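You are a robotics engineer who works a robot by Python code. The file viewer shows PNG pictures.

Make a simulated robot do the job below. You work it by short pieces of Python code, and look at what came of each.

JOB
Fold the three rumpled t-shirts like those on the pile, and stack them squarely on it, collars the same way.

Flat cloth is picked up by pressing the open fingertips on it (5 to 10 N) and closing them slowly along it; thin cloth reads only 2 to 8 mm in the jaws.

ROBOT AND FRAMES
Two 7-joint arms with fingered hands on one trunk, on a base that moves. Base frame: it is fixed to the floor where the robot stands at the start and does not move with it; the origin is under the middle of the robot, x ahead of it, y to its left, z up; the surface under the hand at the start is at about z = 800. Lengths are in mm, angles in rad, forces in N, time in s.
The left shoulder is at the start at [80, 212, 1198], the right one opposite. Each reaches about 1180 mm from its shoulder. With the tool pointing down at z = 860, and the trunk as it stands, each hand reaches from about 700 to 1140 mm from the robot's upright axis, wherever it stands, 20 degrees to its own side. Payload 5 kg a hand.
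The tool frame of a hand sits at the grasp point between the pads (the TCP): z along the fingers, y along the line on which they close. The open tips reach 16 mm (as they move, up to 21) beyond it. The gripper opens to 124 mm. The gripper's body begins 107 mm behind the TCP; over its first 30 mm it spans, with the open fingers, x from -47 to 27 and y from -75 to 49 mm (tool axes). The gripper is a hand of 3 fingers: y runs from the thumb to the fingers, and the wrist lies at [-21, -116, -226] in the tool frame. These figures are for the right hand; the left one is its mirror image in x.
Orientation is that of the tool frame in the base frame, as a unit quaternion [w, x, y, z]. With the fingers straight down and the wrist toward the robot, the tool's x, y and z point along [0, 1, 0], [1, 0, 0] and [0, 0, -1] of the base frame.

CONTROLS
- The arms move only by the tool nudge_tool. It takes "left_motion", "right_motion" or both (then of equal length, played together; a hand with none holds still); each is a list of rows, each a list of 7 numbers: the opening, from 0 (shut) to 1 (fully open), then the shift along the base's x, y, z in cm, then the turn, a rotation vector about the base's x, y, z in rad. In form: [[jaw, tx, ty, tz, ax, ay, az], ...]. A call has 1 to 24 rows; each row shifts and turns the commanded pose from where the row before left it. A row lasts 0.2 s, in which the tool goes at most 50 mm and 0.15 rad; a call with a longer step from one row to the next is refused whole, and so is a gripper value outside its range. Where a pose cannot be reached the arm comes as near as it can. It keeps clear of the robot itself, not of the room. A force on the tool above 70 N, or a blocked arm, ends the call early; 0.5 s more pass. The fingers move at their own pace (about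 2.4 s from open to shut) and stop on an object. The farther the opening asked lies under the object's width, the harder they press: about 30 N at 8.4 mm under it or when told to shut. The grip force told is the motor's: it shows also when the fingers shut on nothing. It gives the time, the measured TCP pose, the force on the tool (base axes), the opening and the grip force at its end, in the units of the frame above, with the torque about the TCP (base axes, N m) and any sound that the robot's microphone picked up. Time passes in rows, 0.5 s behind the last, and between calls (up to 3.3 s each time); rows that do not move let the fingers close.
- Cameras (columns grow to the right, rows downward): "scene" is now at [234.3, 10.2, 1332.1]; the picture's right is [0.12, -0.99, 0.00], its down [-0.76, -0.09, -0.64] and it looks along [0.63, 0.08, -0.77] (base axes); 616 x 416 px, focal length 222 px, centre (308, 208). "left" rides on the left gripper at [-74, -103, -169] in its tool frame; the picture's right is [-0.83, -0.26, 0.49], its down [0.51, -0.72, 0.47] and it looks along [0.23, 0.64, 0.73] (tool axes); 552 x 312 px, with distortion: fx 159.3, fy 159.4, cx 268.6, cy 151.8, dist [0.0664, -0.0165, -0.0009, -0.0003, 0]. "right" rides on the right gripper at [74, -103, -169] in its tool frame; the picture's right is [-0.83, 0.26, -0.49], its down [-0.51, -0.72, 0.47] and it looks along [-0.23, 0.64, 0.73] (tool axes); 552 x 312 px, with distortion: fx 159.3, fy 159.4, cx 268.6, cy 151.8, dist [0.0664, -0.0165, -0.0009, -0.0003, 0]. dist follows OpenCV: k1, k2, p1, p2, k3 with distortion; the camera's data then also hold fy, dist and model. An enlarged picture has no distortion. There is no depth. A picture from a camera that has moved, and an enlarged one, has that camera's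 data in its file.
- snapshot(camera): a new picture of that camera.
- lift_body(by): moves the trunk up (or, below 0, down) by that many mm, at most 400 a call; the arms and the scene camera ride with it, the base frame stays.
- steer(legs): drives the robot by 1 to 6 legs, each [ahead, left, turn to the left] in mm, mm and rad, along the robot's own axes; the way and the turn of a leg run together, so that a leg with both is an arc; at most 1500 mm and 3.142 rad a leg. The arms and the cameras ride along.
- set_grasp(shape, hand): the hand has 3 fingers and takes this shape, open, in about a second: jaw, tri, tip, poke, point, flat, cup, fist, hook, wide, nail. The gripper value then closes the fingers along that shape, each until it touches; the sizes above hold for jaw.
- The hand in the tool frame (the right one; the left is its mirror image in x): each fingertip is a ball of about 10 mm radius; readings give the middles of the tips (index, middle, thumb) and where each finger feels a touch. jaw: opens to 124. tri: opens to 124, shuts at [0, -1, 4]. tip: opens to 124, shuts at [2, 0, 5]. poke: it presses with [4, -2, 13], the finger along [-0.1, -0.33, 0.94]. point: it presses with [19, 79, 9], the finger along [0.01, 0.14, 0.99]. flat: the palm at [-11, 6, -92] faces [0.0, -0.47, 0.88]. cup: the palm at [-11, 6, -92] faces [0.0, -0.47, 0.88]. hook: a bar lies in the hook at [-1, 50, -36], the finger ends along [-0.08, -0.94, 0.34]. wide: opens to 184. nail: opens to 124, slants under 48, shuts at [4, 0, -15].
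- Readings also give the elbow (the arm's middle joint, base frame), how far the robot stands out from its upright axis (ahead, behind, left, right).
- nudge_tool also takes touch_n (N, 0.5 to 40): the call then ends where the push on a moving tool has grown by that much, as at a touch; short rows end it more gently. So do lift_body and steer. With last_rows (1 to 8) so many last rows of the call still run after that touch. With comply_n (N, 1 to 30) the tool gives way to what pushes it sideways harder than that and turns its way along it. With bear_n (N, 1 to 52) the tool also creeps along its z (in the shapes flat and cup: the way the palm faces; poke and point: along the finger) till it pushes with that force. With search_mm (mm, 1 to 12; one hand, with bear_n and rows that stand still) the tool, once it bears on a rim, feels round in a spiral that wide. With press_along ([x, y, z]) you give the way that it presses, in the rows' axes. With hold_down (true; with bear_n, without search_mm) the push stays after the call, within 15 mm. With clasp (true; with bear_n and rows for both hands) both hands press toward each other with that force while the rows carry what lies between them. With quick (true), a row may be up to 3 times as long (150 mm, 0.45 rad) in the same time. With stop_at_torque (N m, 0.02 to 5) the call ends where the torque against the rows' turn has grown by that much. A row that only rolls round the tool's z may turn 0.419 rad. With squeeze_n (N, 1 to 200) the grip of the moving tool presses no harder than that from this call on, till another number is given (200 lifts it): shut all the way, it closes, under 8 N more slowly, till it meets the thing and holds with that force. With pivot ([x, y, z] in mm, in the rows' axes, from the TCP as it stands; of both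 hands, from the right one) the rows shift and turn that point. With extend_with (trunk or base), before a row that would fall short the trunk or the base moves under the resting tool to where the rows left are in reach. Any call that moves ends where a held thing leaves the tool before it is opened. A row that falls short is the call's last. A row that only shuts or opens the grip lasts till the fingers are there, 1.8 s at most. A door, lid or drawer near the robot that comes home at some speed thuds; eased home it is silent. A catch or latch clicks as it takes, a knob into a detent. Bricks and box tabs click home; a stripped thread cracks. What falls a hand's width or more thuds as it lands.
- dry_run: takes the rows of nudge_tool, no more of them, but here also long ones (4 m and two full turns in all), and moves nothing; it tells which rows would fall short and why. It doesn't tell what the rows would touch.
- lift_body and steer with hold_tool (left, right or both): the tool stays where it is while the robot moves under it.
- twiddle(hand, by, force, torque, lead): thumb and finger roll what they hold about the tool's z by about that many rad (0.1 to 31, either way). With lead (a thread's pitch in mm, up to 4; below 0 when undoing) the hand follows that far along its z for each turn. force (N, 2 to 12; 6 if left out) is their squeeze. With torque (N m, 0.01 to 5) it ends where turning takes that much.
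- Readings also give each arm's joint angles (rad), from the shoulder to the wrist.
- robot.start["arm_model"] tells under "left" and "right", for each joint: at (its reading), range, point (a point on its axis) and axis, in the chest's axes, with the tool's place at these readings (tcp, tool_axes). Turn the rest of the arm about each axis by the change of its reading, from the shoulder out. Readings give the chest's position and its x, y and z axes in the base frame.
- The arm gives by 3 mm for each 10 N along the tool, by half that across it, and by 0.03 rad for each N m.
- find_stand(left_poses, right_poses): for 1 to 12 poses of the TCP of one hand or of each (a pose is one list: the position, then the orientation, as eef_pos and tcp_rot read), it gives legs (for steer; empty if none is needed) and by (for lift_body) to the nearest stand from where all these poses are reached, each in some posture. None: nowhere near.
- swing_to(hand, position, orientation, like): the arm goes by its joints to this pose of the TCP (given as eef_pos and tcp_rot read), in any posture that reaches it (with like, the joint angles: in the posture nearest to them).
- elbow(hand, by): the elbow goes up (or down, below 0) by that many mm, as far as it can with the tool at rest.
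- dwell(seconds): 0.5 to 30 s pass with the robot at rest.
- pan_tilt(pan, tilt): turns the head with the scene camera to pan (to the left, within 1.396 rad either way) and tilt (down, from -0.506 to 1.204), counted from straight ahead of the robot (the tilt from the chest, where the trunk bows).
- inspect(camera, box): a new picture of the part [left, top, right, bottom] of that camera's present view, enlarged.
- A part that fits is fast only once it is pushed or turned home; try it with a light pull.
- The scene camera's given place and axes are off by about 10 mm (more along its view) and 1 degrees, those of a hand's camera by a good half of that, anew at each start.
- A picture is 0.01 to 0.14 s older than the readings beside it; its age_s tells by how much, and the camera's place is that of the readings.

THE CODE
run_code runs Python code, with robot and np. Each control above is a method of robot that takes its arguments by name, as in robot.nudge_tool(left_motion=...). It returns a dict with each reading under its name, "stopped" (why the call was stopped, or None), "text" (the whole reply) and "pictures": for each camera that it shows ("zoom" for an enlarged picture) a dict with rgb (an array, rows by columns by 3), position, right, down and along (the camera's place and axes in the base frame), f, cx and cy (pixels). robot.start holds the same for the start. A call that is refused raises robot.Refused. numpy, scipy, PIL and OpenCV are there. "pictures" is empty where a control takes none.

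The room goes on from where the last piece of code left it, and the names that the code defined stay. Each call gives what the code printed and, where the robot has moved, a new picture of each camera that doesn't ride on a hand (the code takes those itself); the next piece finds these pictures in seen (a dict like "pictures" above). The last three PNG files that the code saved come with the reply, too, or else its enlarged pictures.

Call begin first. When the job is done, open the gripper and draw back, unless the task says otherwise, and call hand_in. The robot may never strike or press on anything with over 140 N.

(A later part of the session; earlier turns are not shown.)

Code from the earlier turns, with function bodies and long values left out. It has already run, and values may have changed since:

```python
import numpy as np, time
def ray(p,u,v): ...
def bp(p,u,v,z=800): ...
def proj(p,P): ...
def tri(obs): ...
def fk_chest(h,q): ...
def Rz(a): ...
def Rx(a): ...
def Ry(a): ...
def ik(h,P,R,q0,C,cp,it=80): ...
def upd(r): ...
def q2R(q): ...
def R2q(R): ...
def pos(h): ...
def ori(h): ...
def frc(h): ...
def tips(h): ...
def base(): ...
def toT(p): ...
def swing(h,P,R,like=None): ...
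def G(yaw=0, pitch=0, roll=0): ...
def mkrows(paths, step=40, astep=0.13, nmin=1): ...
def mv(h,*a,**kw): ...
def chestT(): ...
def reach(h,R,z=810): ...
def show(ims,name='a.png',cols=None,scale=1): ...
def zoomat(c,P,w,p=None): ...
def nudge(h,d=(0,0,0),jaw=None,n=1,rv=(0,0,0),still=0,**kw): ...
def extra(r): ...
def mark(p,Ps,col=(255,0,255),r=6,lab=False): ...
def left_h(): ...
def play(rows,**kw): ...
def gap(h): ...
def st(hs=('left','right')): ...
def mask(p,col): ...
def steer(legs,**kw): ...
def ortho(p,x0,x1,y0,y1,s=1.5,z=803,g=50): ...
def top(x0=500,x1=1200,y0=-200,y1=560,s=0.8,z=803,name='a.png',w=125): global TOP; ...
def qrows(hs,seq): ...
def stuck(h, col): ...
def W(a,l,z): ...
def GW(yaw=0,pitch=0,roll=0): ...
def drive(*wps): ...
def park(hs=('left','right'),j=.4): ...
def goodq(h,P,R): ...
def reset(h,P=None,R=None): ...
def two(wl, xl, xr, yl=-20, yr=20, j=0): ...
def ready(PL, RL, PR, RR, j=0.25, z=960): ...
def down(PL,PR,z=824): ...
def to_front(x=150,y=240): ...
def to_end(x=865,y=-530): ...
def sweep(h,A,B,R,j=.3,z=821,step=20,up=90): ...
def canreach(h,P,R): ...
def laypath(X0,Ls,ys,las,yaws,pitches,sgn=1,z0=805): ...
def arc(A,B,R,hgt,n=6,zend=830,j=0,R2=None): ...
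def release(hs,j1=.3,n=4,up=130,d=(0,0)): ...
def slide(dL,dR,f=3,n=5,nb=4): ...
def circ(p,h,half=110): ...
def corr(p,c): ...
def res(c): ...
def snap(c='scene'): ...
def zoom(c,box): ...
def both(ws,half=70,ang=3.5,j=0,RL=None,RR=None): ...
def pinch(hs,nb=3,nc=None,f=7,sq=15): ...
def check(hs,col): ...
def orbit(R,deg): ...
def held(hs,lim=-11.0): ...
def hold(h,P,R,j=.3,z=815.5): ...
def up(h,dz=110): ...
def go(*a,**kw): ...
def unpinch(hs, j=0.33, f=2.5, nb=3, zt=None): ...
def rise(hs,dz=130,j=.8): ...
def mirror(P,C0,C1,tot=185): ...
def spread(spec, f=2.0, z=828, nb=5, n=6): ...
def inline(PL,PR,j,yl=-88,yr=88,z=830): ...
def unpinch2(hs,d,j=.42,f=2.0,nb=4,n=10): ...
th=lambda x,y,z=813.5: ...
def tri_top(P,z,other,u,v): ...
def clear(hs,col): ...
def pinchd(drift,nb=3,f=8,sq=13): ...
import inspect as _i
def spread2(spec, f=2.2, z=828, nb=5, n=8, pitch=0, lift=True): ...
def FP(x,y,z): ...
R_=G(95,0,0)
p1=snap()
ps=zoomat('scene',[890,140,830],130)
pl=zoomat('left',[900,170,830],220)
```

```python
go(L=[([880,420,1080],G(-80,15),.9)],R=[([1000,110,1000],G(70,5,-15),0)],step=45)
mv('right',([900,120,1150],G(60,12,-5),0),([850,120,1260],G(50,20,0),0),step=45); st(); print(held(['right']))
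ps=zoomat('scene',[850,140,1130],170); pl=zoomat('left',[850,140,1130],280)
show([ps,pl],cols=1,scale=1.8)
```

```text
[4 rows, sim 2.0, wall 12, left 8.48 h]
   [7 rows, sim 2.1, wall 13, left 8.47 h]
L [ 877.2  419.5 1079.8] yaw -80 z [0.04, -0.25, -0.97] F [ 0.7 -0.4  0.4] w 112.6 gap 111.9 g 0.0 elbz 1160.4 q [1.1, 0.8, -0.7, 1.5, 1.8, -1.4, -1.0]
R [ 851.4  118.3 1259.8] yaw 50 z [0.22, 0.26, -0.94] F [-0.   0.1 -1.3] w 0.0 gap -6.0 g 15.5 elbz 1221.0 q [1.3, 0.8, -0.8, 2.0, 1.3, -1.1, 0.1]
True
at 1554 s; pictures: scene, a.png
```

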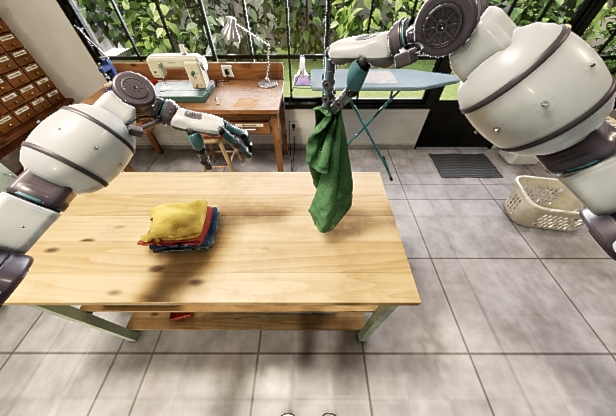

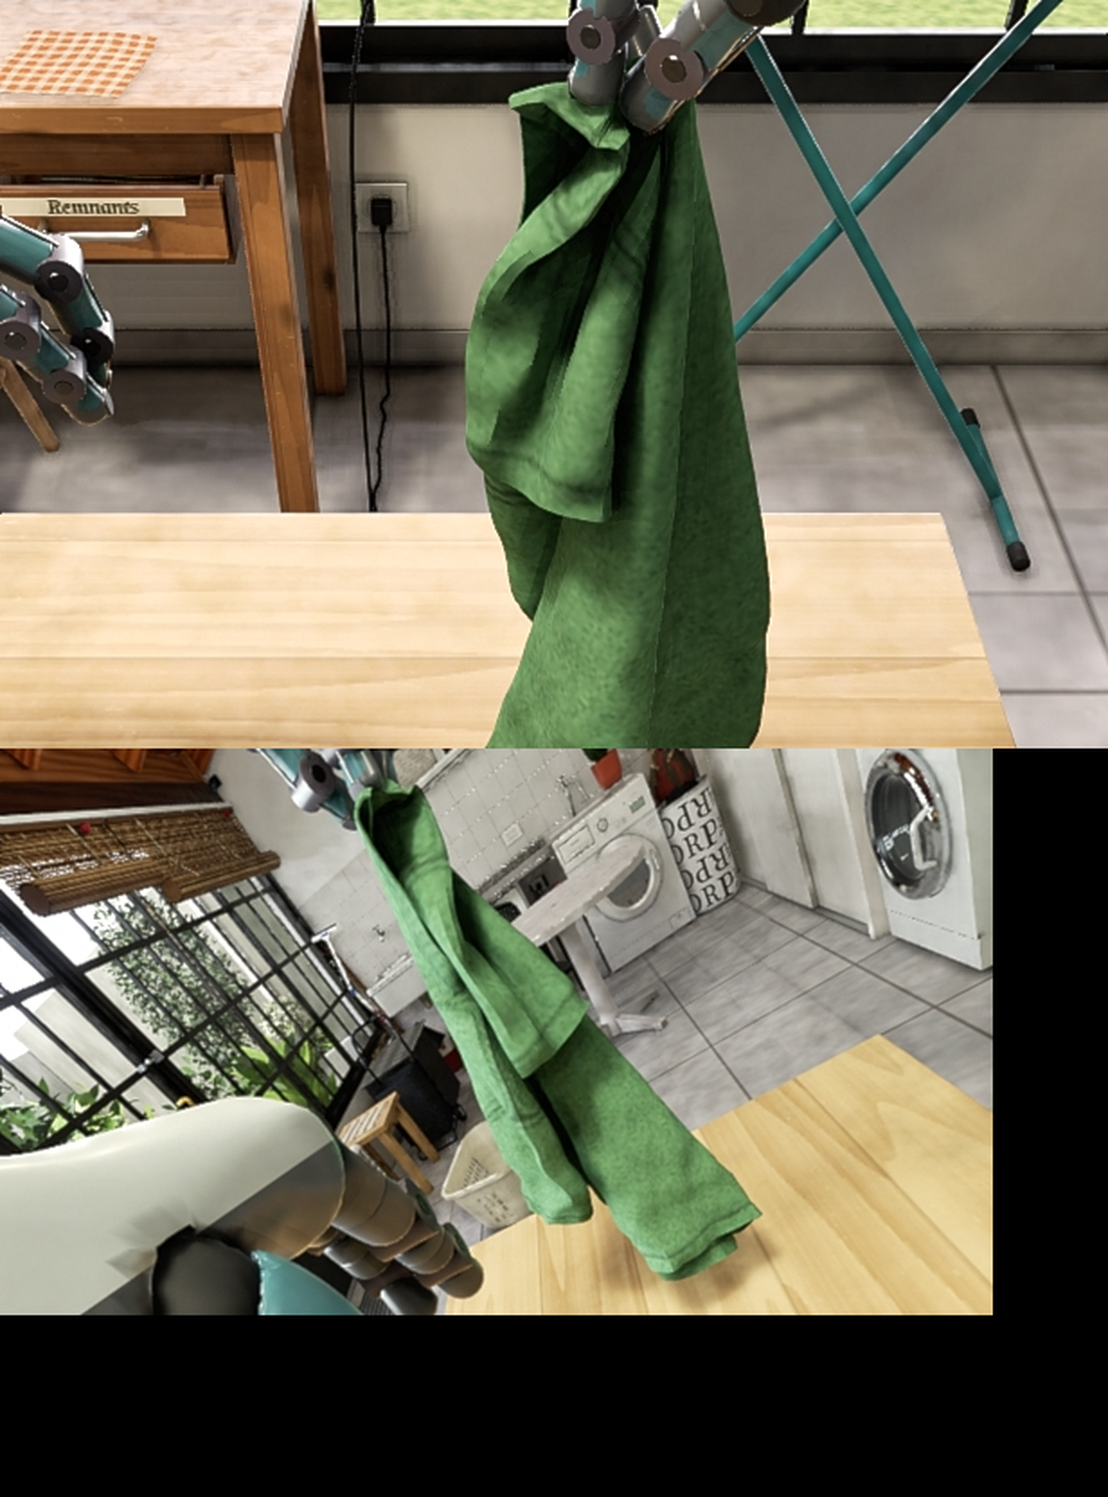

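```python
for n,a,b in [('near slv left corner',(470,455),(524,1078)),('near slv right corner',(603,520),(588,1012)),('far slv tip',(533,620),(590,1215)),('collar tip',(512,100),(360,818))]:
    print(n,tri([(ps,a[0]/1.8,a[1]/1.8),(pl,b[0]/1.8,(b[1]-748.8)/1.8)]))
print(pl['position'],ps['position'])
mv('left',([1000,330,1090],G(-100,15),.9),step=48); st(['left'])
pl2=zoomat('left',[860,150,1050],200)
a=zoomat('scene',[850,140,1030],110)
show([a,pl2],cols=1,scale=1.8)
```

```text
near slv left corner (array([ 851.8,  176.5, 1089. ]), [2.7, 2.7])
near slv right corner (array([ 803.8,  119. , 1087.5]), [0.2, 0.2])
far slv tip (array([873.7, 145.4, 957.3]), [2.0, 2.0])
collar tip (array([ 857.3,  159.7, 1246.8]), [0.4, 0.4])
[ 782.4  547.5 1216.6] [ 318.8  169.1 1498.4]
   [4 rows, sim 4.7, wall 24, left 8.46 h]
L [ 999.5  329.7 1090.9] yaw -100 z [-0.04, -0.26, -0.96] F [-0.7  0.1  0.1] w 112.6 gap 111.9 g 0.0 elbz 1229.1 q [1.4, 0.4, -0.8, 0.8, 1.8, -1.7, -1.4]
at 1559 s; pictures: scene, a.png
```

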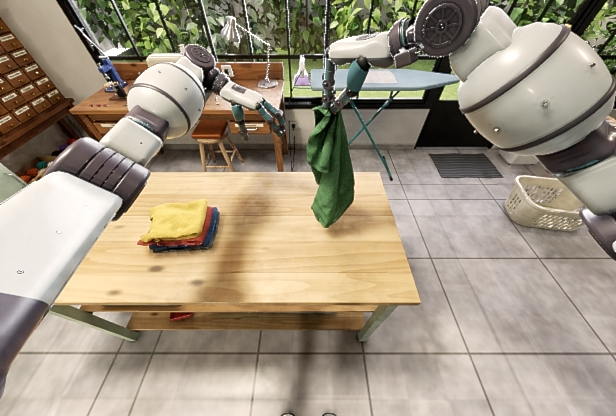

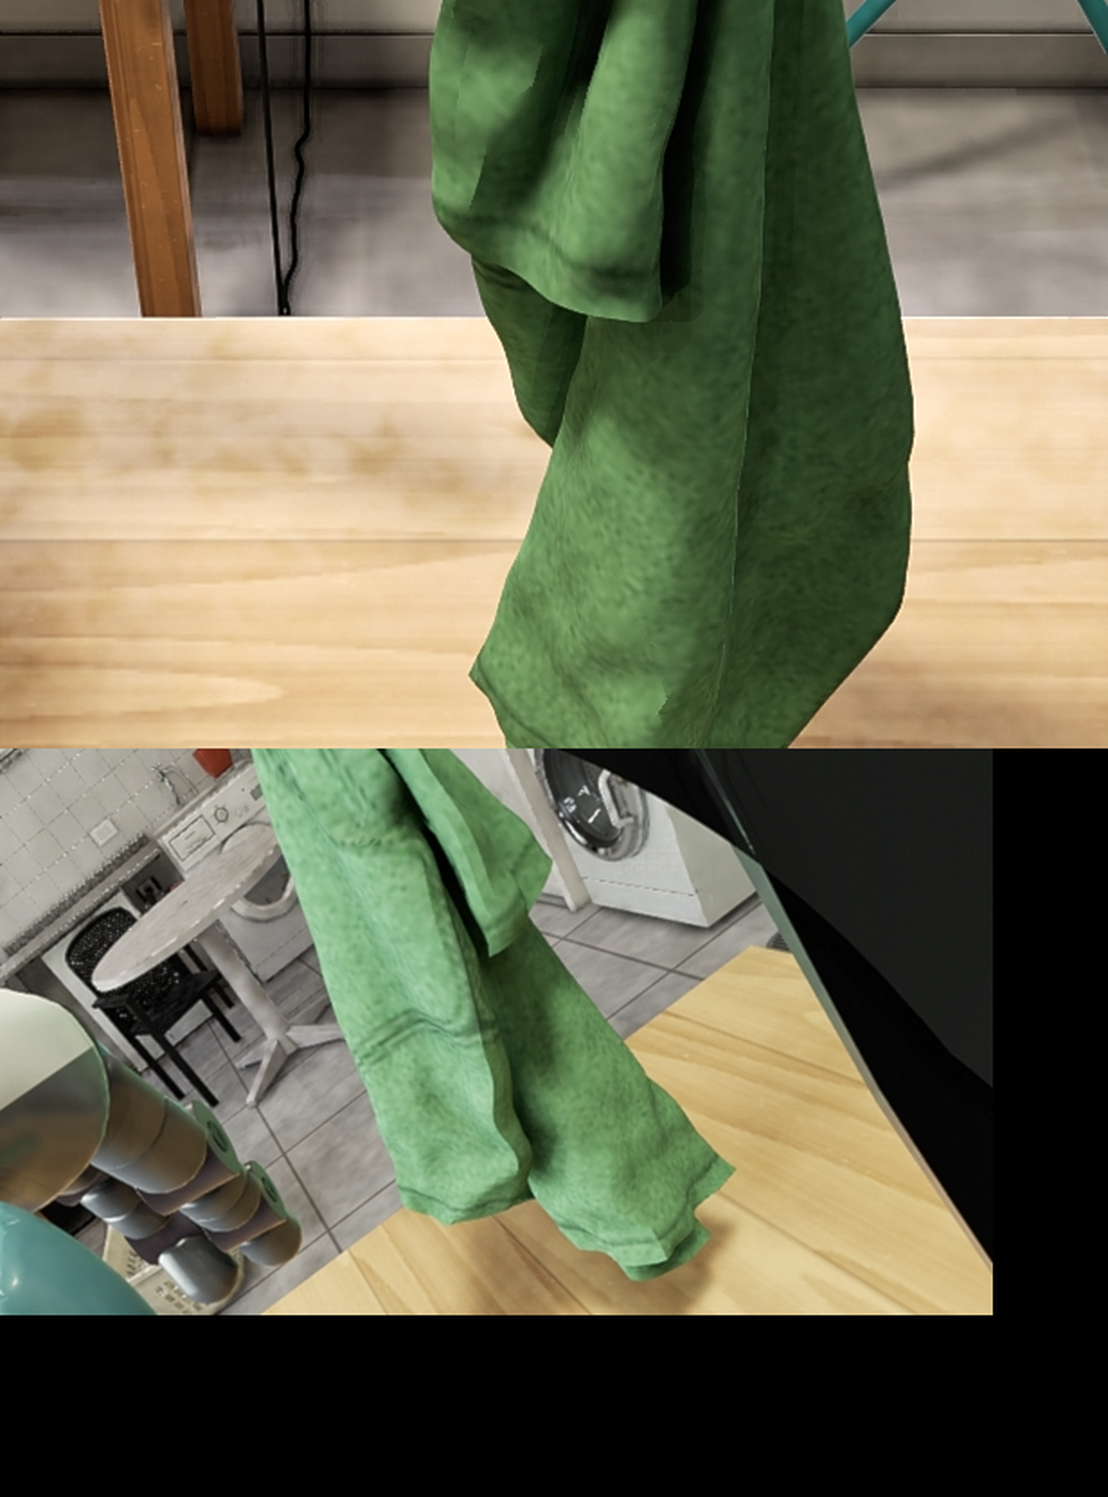

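```python
print(tri([(a,480/1.8,272/1.8),(pl2,490/1.8,(1040-748.8)/1.8)]))
print(tri([(pl,535/1.8,(1108-748.8)/1.8),(pl2,495/1.8,(1040-748.8)/1.8)]),tri([(pl,492/1.8,(1140-748.8)/1.8),(pl2,360/1.8,(1060-748.8)/1.8)]))
print(tri([(a,435/1.8,215/1.8),(pl2,490/1.8,(953-748.8)/1.8)]),tri([(a,660/1.8,318/1.8),(pl2,551/1.8,(866-748.8)/1.8)]))
for y,r in[(37,-60),(37,-50),(25,-55),(15,-55),(25,-70)]:
    print(y,r,np.round(G(y,0,r)[:,2],2),canreach('left',[880,160,1040],G(y,0,r)),canreach('left',np.array([880,160,1040])-G(y,0,r)[:,2]*120,G(y,0,r)))
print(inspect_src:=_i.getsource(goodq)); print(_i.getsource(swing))
```

```text
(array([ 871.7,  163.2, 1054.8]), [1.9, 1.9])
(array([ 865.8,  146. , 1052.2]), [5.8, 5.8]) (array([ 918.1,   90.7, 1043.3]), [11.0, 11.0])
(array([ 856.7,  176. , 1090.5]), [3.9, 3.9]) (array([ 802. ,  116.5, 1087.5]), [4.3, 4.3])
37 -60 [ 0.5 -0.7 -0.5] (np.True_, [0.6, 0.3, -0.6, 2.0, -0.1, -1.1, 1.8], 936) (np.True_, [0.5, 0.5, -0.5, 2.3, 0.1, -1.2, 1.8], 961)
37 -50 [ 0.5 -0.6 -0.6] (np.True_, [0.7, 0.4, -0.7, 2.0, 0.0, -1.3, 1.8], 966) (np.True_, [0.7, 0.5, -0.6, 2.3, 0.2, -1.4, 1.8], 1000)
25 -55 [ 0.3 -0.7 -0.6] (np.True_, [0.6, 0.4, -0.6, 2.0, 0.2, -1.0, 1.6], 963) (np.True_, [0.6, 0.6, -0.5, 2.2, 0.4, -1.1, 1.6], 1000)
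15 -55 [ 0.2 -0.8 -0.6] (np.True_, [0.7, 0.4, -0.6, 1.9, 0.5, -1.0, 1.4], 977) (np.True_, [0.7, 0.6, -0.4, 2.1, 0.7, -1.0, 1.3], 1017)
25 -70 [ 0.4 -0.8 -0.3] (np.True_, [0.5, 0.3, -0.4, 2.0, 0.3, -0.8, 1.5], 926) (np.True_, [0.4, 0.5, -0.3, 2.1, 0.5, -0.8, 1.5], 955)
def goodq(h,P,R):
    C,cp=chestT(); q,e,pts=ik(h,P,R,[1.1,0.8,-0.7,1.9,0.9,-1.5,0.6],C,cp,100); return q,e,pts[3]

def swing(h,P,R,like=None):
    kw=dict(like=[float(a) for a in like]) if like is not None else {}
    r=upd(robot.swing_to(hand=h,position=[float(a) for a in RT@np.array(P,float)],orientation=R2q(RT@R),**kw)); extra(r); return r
at 1559 s; pictures: none, as the robot has not moved
```

```python
RL=G(30,0,-55); P=np.array([884,150,1043.]); ax=RL[:,2]
mv('left',([830,400,1150],G(-30,0,-20),.3),step=48)
mv('left',(P-ax*190,RL,.3),step=48); st(['left'])
mv('left',(P-ax*65,RL,.3),step=35); st(['left']); print(np.array(tips('left')))
a=zoomat('scene',P,110); b=zoomat('left',P,200); c=zoomat('right',P,150)
show([mark(a,[P]),mark(b,[P]),mark(c,[P])],cols=2,scale=1.2)
```

```text
[10 rows, sim 5.0, wall 24, left 8.44 h]
   [10 rows, sim 3.1, wall 14, left 8.43 h]
L [ 806.4  284.2 1152.3] yaw 29 z [0.4, -0.71, -0.57] F [-0.3  0.3  0.2] w 38.4 gap 38.6 g 0.1 elbz 1087.8 q [0.7, 0.8, -0.6, 2.3, 0.4, -1.1, 1.9]
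   [4 rows, sim 1.4, wall 7, left 8.43 h]
L [ 857.6  196.1 1080.6] yaw 30 z [0.41, -0.71, -0.57] F [-0.4  1.1 -0.3] w 38.4 gap 38.6 g 0.1 elbz 1030.3 q [0.8, 0.6, -0.7, 2.1, 0.2, -1.1, 1.9]
[[ 887.   202.5 1084.9]
 [ 880.3  215.6 1064.9]
 [ 833.   178.7 1078.9]]
at 1568 s; pictures: scene, a.png
```

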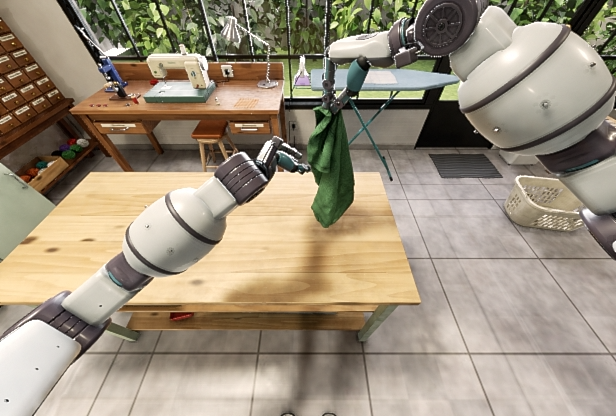

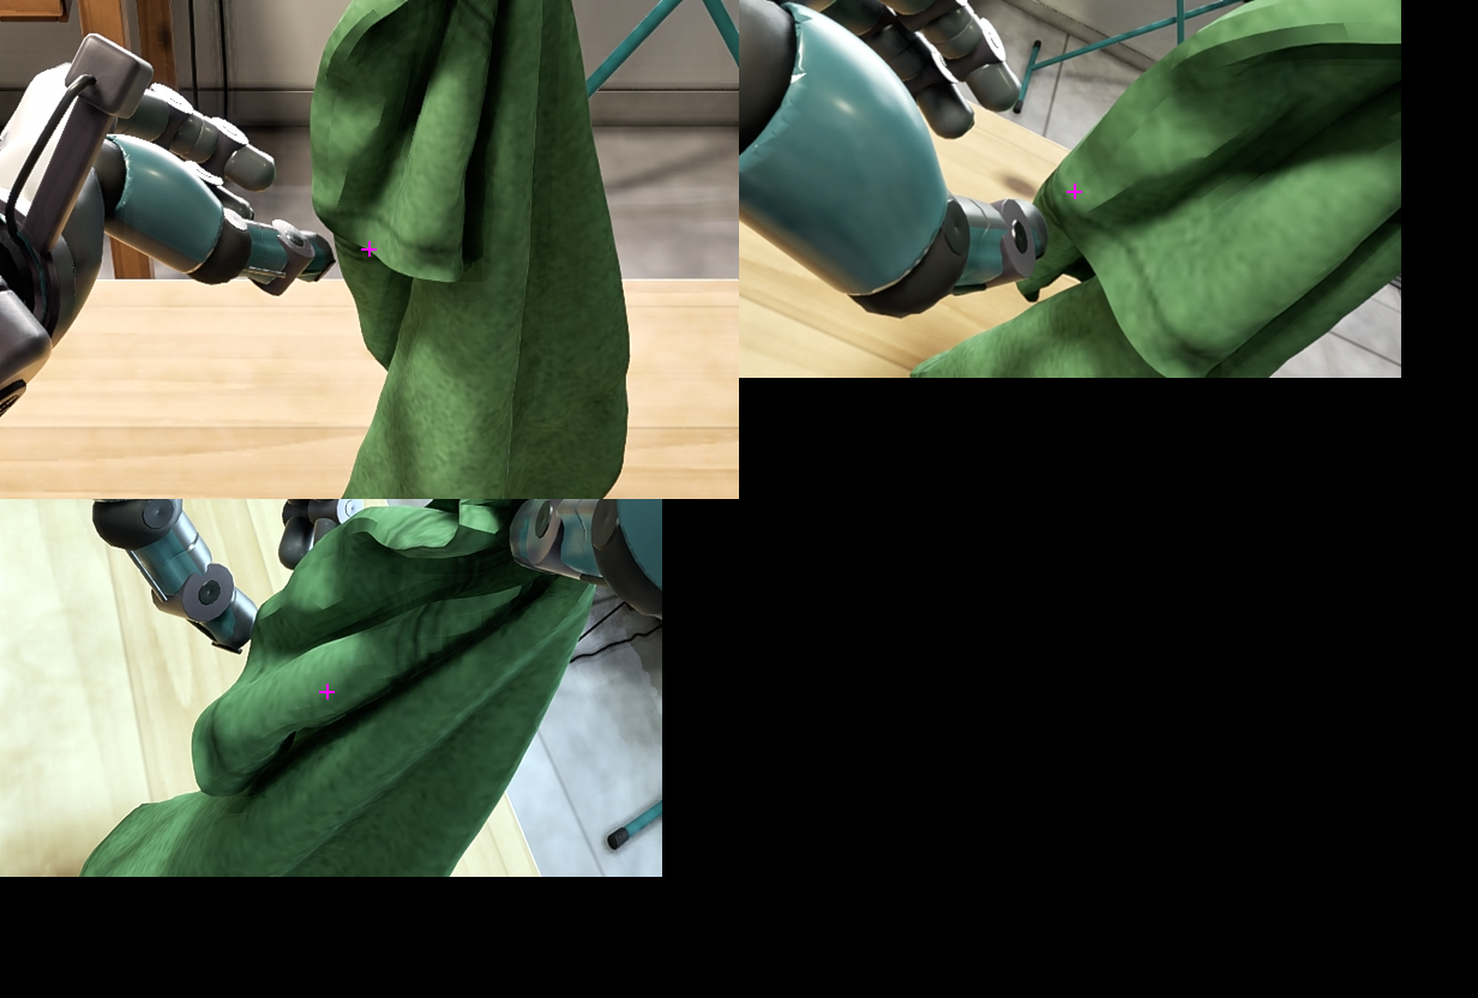

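```python
mv('left',(P-ax*35+[0,0,-8],RL,.3),(P+ax*5+[0,0,-2],RL,.3),step=15); st(['left'])
a0=zoomat('scene',P,110)
play({'left':[[0,0,0,0,0,0,0]]*7},squeeze_n=15); st(['left'])
mv('left',(P+[-5,50,15],RL,0),(P+[-15,110,60],G(22,0,-50),0),step=25); st(); print(held(['left','right']))
a=zoomat('scene',P+[0,40,60],200); b=zoomat('left',pos('left'),260)
show([a0,a,b],cols=2,scale=1.2)
```

```text
[6 rows, sim 2.6, wall 12, left 8.42 h]
L [ 886.6  145.6 1037.1] yaw 30 z [0.41, -0.7, -0.58] F [-0.6  0.2  0.1] w 38.4 gap 38.6 g 0.1 elbz 1005.5 q [0.8, 0.5, -0.8, 2.0, 0.1, -1.1, 1.9]
   [7 rows, sim 2.6, wall 15, left 8.42 h]
L [ 886.7  145.8 1037. ] yaw 30 z [0.41, -0.7, -0.58] F [-0.6  0.4 -0.7] w 0.1 gap -6.4 g 15.1 elbz 1005.5 q [0.8, 0.5, -0.8, 2.0, 0.1, -1.1, 1.9]
   [7 rows, sim 1.9, wall 19, left 8.41 h]
L [ 867.3  260.9 1102. ] yaw 22 z [0.29, -0.71, -0.64] F [1.2 0.  0.3] w 0.1 gap -7.6 g 14.7 elbz 1094.5 q [0.9, 0.8, -0.7, 2.1, 0.6, -1.0, 1.7]
R [ 849.3  119.1 1260.8] yaw 50 z [0.22, 0.26, -0.94] F [-0.2  1.  -0.7] w 0.0 gap -6.0 g 16.2 elbz 1220.1 q [1.3, 0.8, -0.8, 2.0, 1.3, -1.1, 0.1]
True
at 1575 s; pictures: scene, a.png
```

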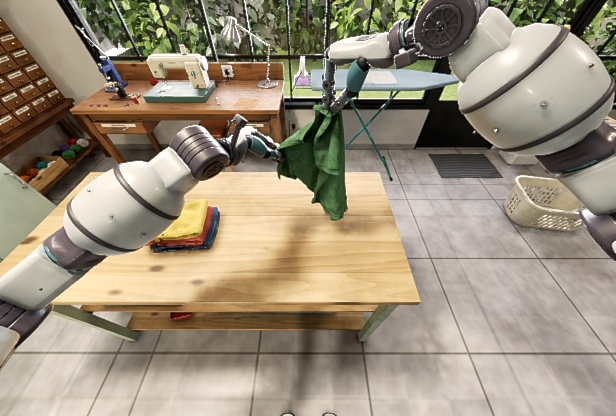

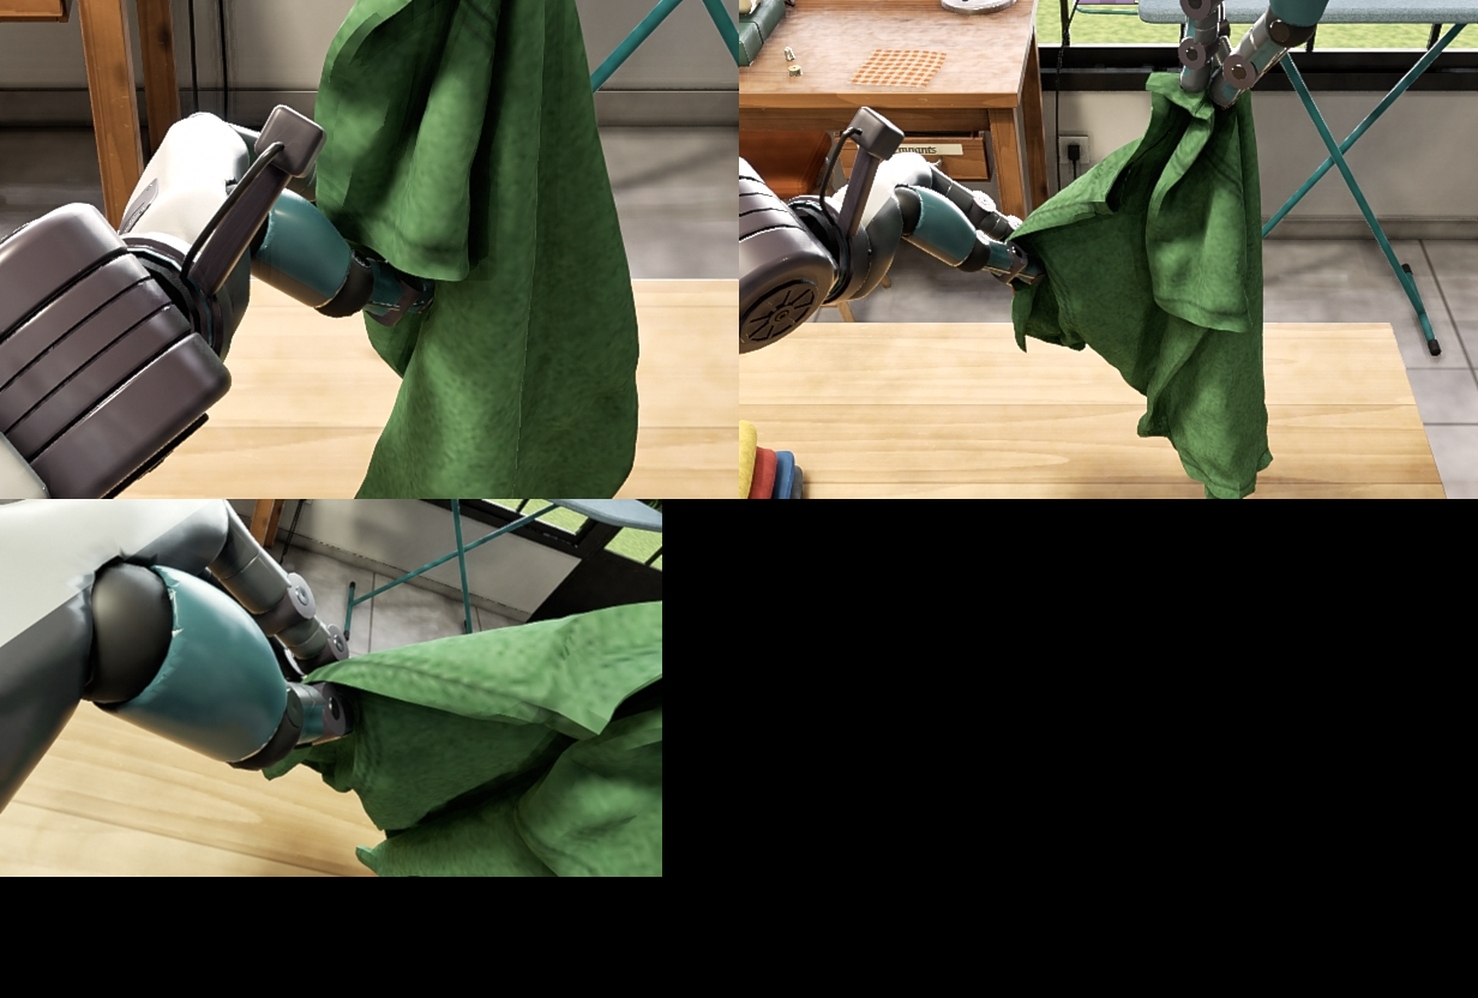

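```python
go(L=[([855,290,1190],G(10,5,-35),0),([850,280,1280],G(0,10,-20),0),([850,250,1335],G(0,12,-10),0)],R=[([850,100,1260],G(45,15,0),0),([850,90,1230],G(35,10,15),0),([850,110,1190],G(25,5,30),0)],step=35); st(); print(held(['left','right']))
a0=snap()
mv('right',(None,None,.7),(None,None,.7),(None,None,.7),(None,None,.7),(None,None,.7),(None,None,.7),([840,40,1230],None,.8),([800,-80,1200],G(30,5,10),.8),step=40); st(); print(held(['left']))
upd(robot.dwell(seconds=1.5))
ps=zoomat('scene',[850,230,1130],220); pr=zoomat('right',[850,230,1120],280)
show([ps,pr],cols=1,scale=1.8)
```

```text
[9 rows, sim 4.9, wall 44, left 8.39 h]
L [ 850.7  247.1 1336.4] yaw 0 z [0.2, -0.17, -0.96] F [-0.5 -1.8 -3.1] w 0.1 gap -7.6 g 15.1 elbz 1295.7 q [1.6, 0.7, -0.9, 2.0, 0.9, -1.6, 1.1]
R [ 850.   106.9 1191.1] yaw 25 z [-0.14, 0.49, -0.86] F [-0.3  1.8  2.3] w 0.0 gap -6.0 g 16.2 elbz 1185.6 q [1.2, 0.8, -0.8, 1.9, 1.3, -1.1, 0.6]
True
   [12 rows, sim 4.4, wall 24, left 8.38 h]
L [ 849.9  248.5 1335.2] yaw 0 z [0.2, -0.17, -0.96] F [ 0.   0.2 -1.6] w 0.1 gap -7.6 g 15.2 elbz 1295.7 q [1.6, 0.7, -0.9, 2.0, 0.9, -1.6, 1.1]
R [ 801.4  -77.9 1197.6] yaw 30 z [-0.02, 0.19, -0.98] F [-0.5  0.8  0.1] w 96.6 gap 98.4 g 0.1 elbz 1246.0 q [1.2, 1.1, -0.7, 2.0, 1.4, -1.2, 0.3]
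True
at 1586 s; pictures: scene, a.png
```

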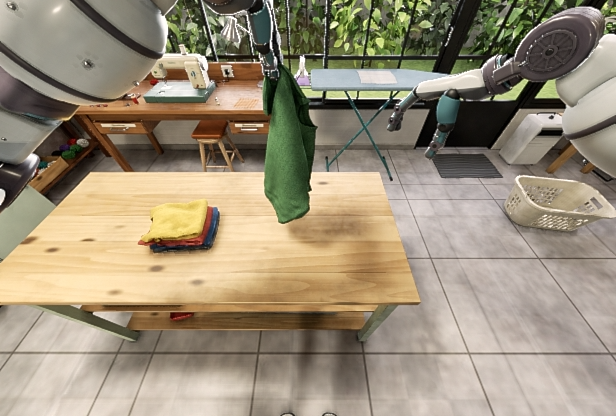

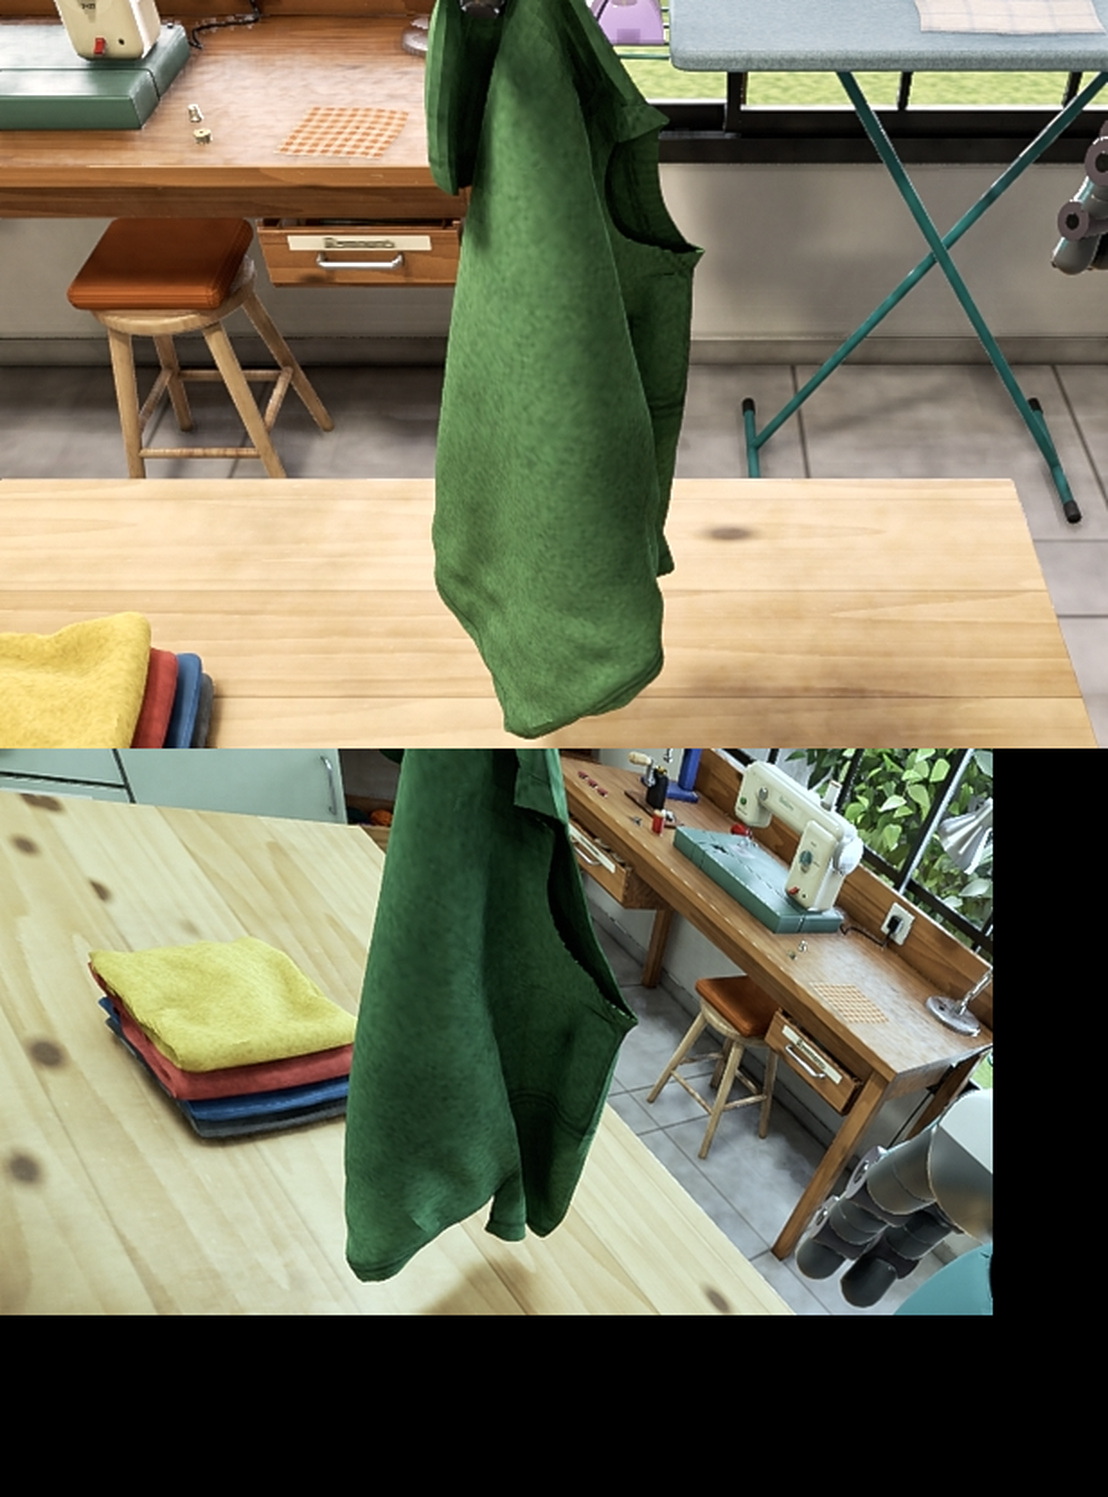

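```python
for n,a,b in [('seam',(679,400),(592,1138)),('collar tip',(702,250),(637,1022)),('slv tip',(672,572),(545,1235))]:
    print(n,tri([(ps,a[0]/1.8,a[1]/1.8),(pr,b[0]/1.8,(b[1]-748.8)/1.8)]))
mv('left',([830,250,1335],G(-28,12,-10),0),step=20,astep=.07)
mv('right',([840,-30,1130],G(55,15,10),.8),step=40)
upd(robot.dwell(seconds=2))
ps=zoomat('scene',[840,190,1080],150); pr=zoomat('right',[840,190,1080],250)
show([ps,pr],cols=1,scale=1.8)
```

```text
seam (array([ 893.4,  158.3, 1077.1]), [2.4, 2.4])
collar tip (array([ 900.9,  146.9, 1174.4]), [1.3, 1.3])
slv tip (array([868.9, 166.3, 961.8]), [6.4, 6.4])
   [8 rows, sim 1.9, wall 11, left 8.37 h]
   [4 rows, sim 1.4, wall 9, left 8.37 h]
at 1592 s; pictures: scene, a.png
```

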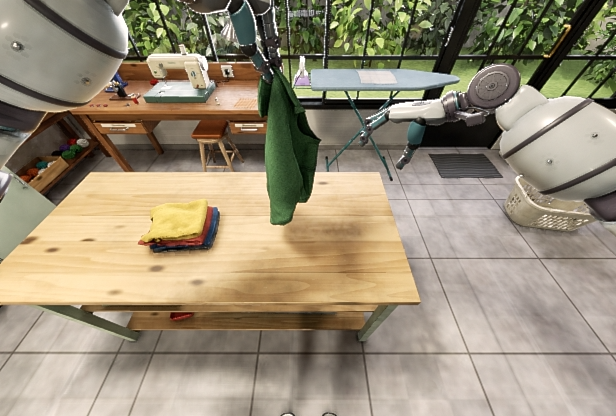

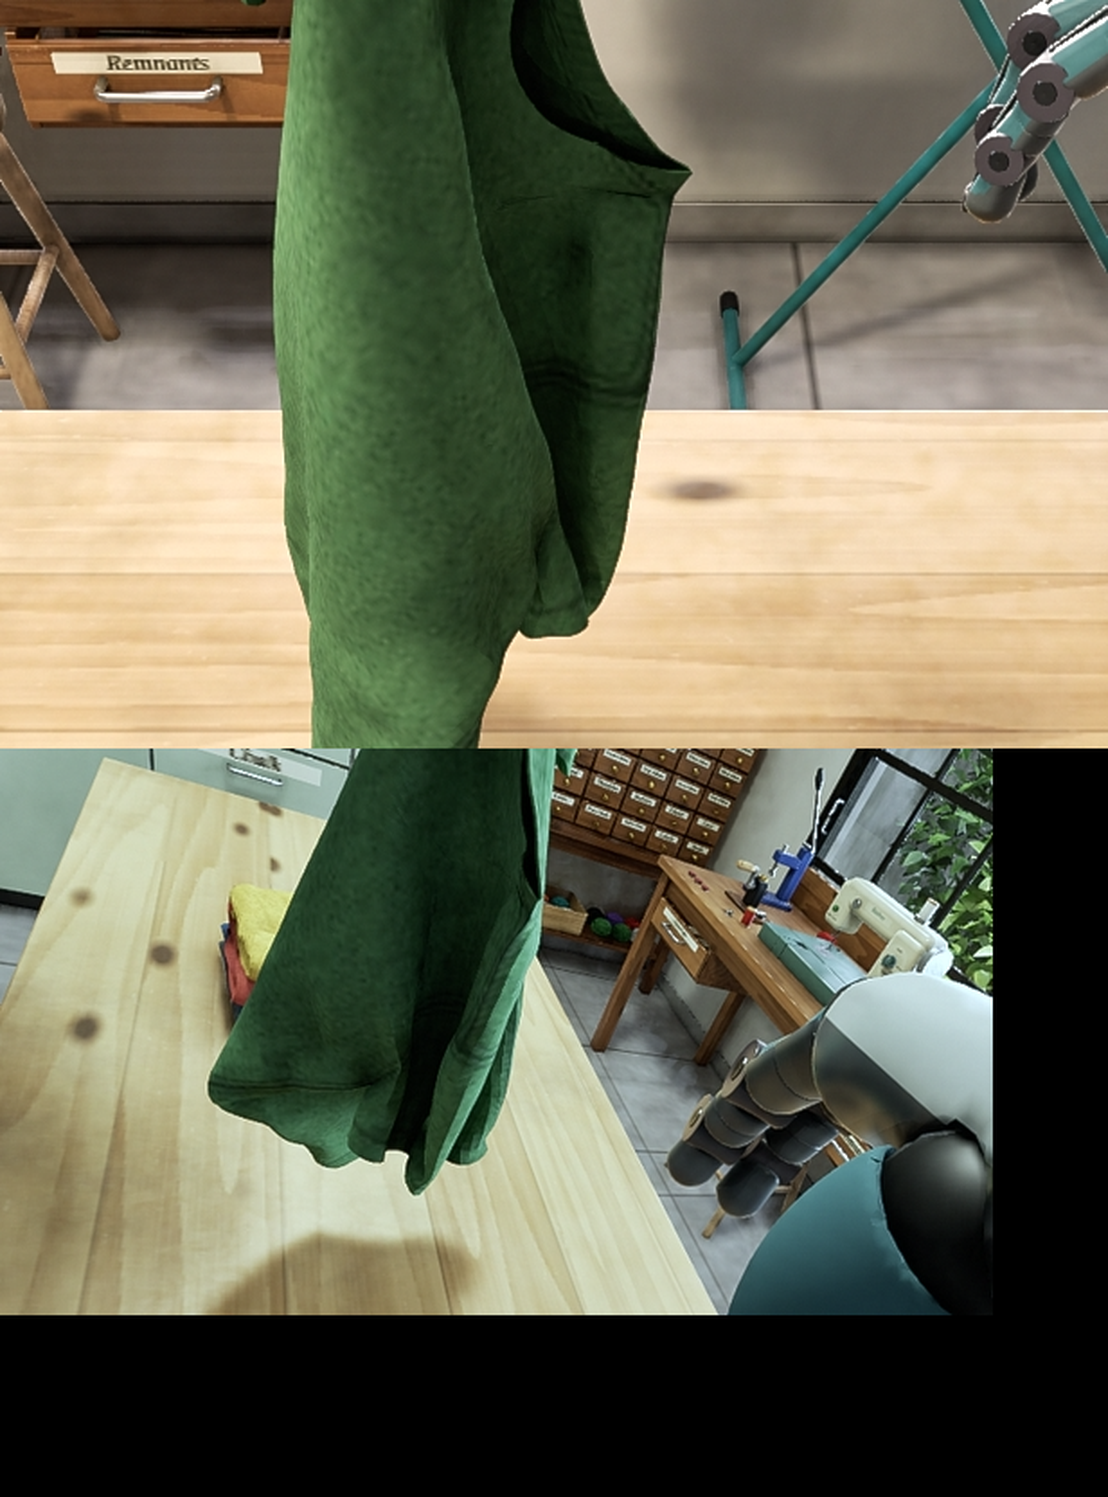

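```python
S,e=tri([(ps,644/1.8,402/1.8),(pr,487/1.8,(1062-748.8)/1.8)]); print(S,e,pr['position'])
print(tri([(ps,545/1.8,375/1.8),(pr,440/1.8,(1005-748.8)/1.8)]),tri([(ps,690/1.8,173/1.8),(pr,541/1.8,(905-748.8)/1.8)]))
RR=G(-18,0,55); ax=RR[:,2]; print(ax)
P=S+np.array([np.sin(np.radians(18)),np.cos(np.radians(18)),0])*19+[0,0,-8]; print(P,canreach('right',P,RR))
mv('right',(P-ax*170,RR,.36),step=48); st(['right'])
mv('right',(P-ax*60,RR,.36),step=35); st(['right']); print(np.array(tips('right')))
a=zoomat('scene',P,110); b=zoomat('right',P,200); c=zoomat('left',P,150)
show([mark(a,[P]),mark(b,[P]),mark(c,[P])],cols=2,scale=1.2)
```

```text
[ 831.7  154.2 1078.1] [4.7, 4.7] [ 720.2 -125.  1278. ]
(array([ 816.6,  190.7, 1093.7]), [3.7, 3.7]) (array([ 830. ,  138.5, 1177. ]), [0.2, 0.2])
[ 0.3  0.8 -0.6]
[ 837.6  172.3 1070.1] (np.True_, [0.6, 0.5, -0.5, 2.1, 0.4, -1.1, 1.5], 980)
   [11 rows, sim 2.7, wall 13, left 8.36 h]
   > time_s: 1594.2
   > left_eef_pos: [867.1, 30.8, 1335.7]
   > left_tcp_rot: [0.133, 0.911, 0.389, -0.037]
   > left_ft_force: [0.2, -0.7, 0.1]
   > left_torque: [-0.01, -0.05, 0.02]
   > left_width: 0.1
   > left_grip_force: 14.8
   > left_shape: jaw
   > left_fingertips: [[-10.7, 4.3, 4.4], [15.7, 0.7, 4.3], [-0.4, -11.7, 4.8]]
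   > left_joint angles: [1.48, 0.763, -0.813, 1.986, 1.218, -1.356, 0.627]
   > left_elbow: [690.9, 538.7, 1280.3]
   > right_eef_pos: [780.1, -162.5, 1167.1]
   > right_tcp_rot: [-0.221, 0.779, 0.424, 0.405]
   > right_ft_force: [0.3, -0.1, 0.3]
   > right_torque: [0.04, 0.03, 0.02]
   > right_width: 43.5
   > right_grip_force: 0.1
   > right_shape: jaw
   > right_fingertips: [[7.8, 32.3, 4.8], [-15.6, 31.9, 5.1], [0.7, -33.0, 2.7]]
   > right_joint angles: [0.716, 0.967, -0.515, 2.26, 0.749, -0.948, 1.649]
   > right_elbow: [230.1, -498.9, 1124.1]
   > trunk travel left (down, up): [-543.0, 20.0]
   > robot x, y, heading: [195.7, 128.0, -0.258]
   > stands out: [729.0, 260.0, 619.0, 690.0]
   > chest position: [198.2, 127.8, 1365.5]
   > chest axes: [[0.9482, -0.2468, -0.2001], [0.2519, 0.9678, -0.0003], [0.1937, -0.0502, 0.9798]]
   > head pan, tilt: [0.0, 0.852]
R [ 795.7   41.9 1167.1] yaw -18 z [0.25, 0.78, -0.57] F [ 0.3 -0.   0.3] w 43.5 gap 44.9 g 0.1 elbz 1124.1 q [0.7, 1.0, -0.5, 2.3, 0.7, -0.9, 1.6]
   [4 rows, sim 1.6, wall 9, left 8.36 h]
   > time_s: 1595.8
   > left_eef_pos: [866.5, 31.0, 1335.9]
   > left_tcp_rot: [0.132, 0.912, 0.386, -0.038]
   > left_ft_force: [-0.4, 0.1, -0.5]
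   > left_torque: [0.0, 0.0, 0.02]
   > left_width: 0.1
   > left_grip_force: 15.1
   > left_shape: jaw
   > left_fingertips: [[-10.7, 4.3, 4.4], [15.7, 0.7, 4.3], [-0.4, -11.7, 4.8]]
   > left_joint angles: [1.478, 0.763, -0.812, 1.984, 1.225, -1.353, 0.618]
   > left_elbow: [695.1, 539.5, 1279.3]
   > right_eef_pos: [825.8, -89.6, 1105.5]
   > right_tcp_rot: [-0.221, 0.779, 0.424, 0.405]
   > right_ft_force: [0.3, 0.1, -0.6]
   > right_torque: [0.01, -0.01, 0.03]
   > right_width: 43.5
   > right_grip_force: 0.2
   > right_shape: jaw
   > right_fingertips: [[7.8, 32.3, 4.8], [-15.6, 31.9, 5.1], [0.7, -33.0, 2.7]]
   > right_joint angles: [0.726, 0.745, -0.641, 2.175, 0.525, -0.986, 1.663]
   > right_elbow: [287.6, -438.2, 1055.3]
   > trunk travel left (down, up): [-543.0, 20.0]
   > robot x, y, heading: [195.6, 128.0, -0.258]
   > stands out: [730.0, 260.0, 618.0, 614.0]
   > chest position: [198.2, 127.4, 1365.3]
   > chest axes: [[0.948, -0.2468, -0.201], [0.2519, 0.9677, 0.0], [0.1945, -0.0507, 0.9796]]
   > head pan, tilt: [0.0, 0.852]
R [ 821.3  124.1 1105.5] yaw -18 z [0.25, 0.78, -0.57] F [ 0.3  0.2 -0.6] w 43.5 gap 44.9 g 0.2 elbz 1055.3 q [0.7, 0.7, -0.6, 2.2, 0.5, -1.0, 1.7]
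[[ 854.6  122.  1109.1]
 [ 850.2  109.6 1089.8]
 [ 790.8  136.8 1104.6]]
at 1596 s; pictures: scene, a.png
```

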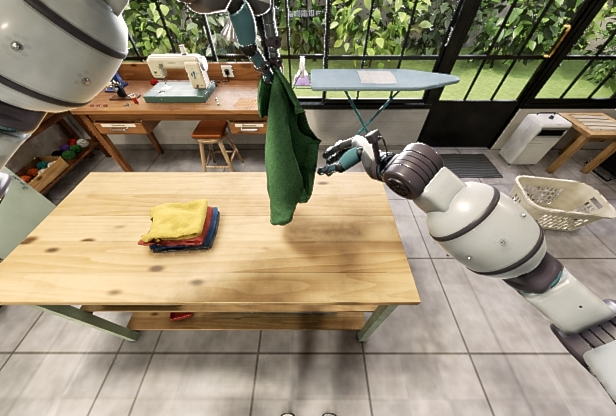

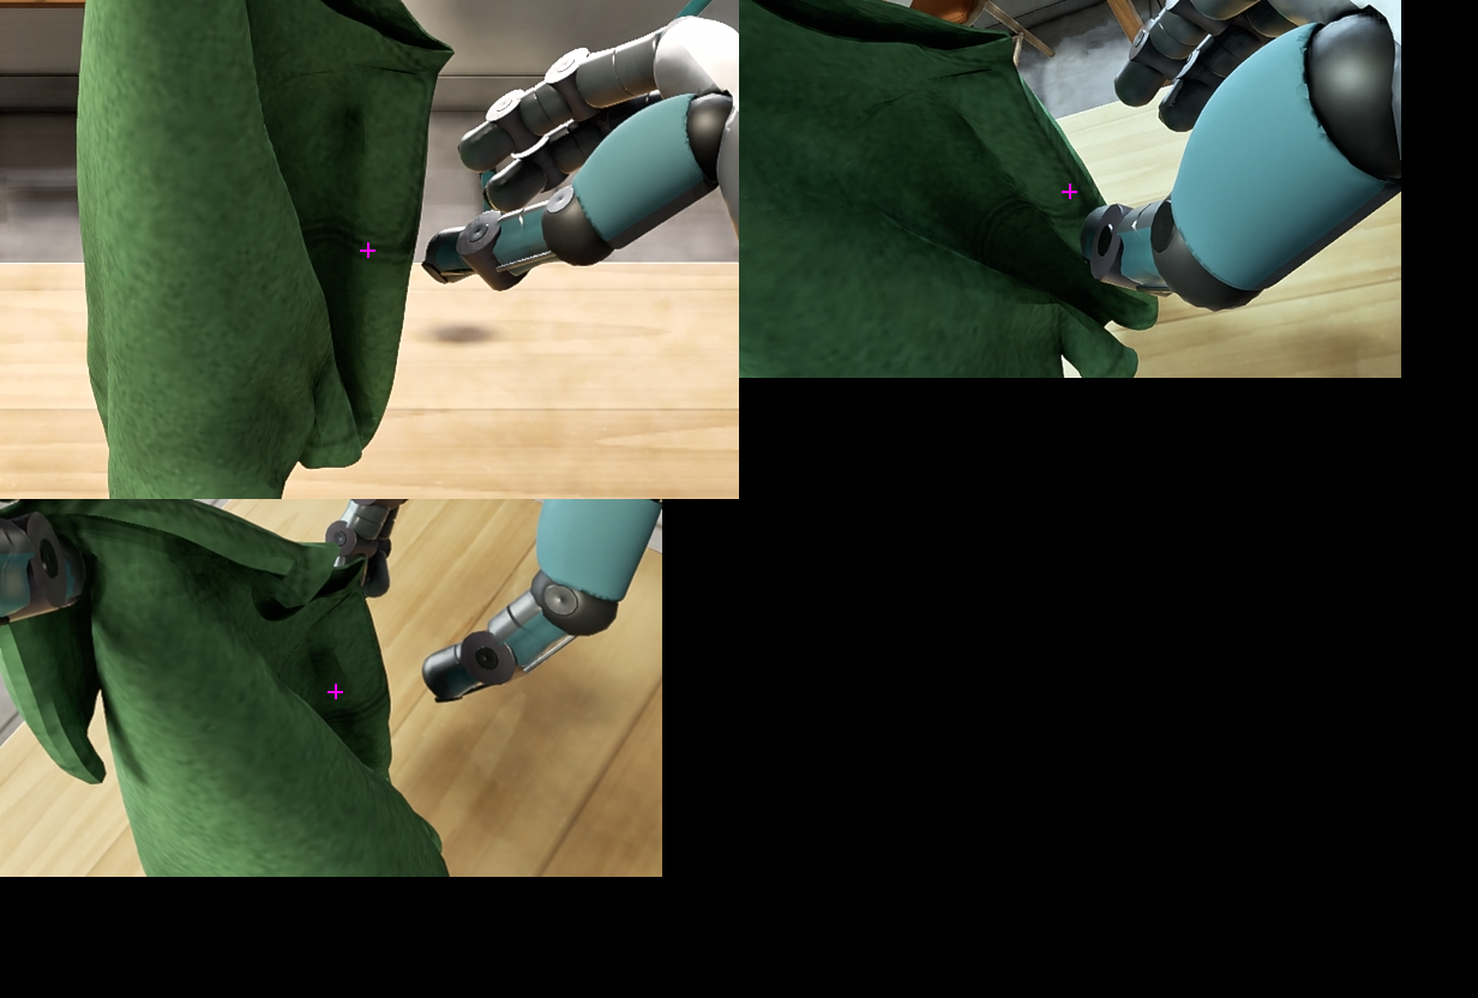

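```python
S=robot.start
import types,dis
used=set()
def gl(co):
    for i in dis.get_instructions(co):
        if i.opname=='LOAD_GLOBAL': used.add(i.argval)
    for c_ in co.co_consts:
        if isinstance(c_,types.CodeType): gl(c_)
for k_,f_ in list(globals().items()):
    if isinstance(f_,types.FunctionType) and f_.__globals__ is globals(): gl(f_.__code__)
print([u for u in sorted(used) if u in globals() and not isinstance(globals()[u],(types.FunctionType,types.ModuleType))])
mv('right',(P+ax*2,RR,.36),step=20)
play({'right':[[0,0,0,0,0,0,0]]*8},squeeze_n=15); st(['right'])
go(L=[([830,265,1335],G(-20,12,-10),0),([830,280,1330],G(-12,12,-10),0),([830,280,1320],G(-8,12,-10),0)],R=[([830,100,1150],G(-10,4,42),0),([830,45,1240],G(0,8,25),0),([830,20,1320],G(8,12,10),0)],step=35); st(); print(held(['left','right']))
show([zoomat('scene',[830,150,1130],300)],scale=1.7)
```

```text
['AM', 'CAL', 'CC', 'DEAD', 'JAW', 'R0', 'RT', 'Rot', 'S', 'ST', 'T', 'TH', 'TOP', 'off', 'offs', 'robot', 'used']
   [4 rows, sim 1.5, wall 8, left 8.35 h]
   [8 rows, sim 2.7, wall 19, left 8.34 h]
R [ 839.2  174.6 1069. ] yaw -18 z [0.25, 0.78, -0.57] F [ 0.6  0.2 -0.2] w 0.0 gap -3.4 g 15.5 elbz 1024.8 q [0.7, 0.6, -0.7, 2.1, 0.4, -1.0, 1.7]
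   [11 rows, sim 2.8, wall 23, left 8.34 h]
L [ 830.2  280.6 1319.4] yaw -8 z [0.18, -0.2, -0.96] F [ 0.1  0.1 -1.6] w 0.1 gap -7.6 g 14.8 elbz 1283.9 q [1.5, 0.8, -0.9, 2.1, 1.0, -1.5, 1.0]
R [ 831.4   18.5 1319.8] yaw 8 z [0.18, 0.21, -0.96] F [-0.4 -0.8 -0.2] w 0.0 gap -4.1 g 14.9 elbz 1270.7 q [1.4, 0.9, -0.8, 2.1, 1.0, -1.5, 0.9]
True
at 1603 s; pictures: scene, a.png
```

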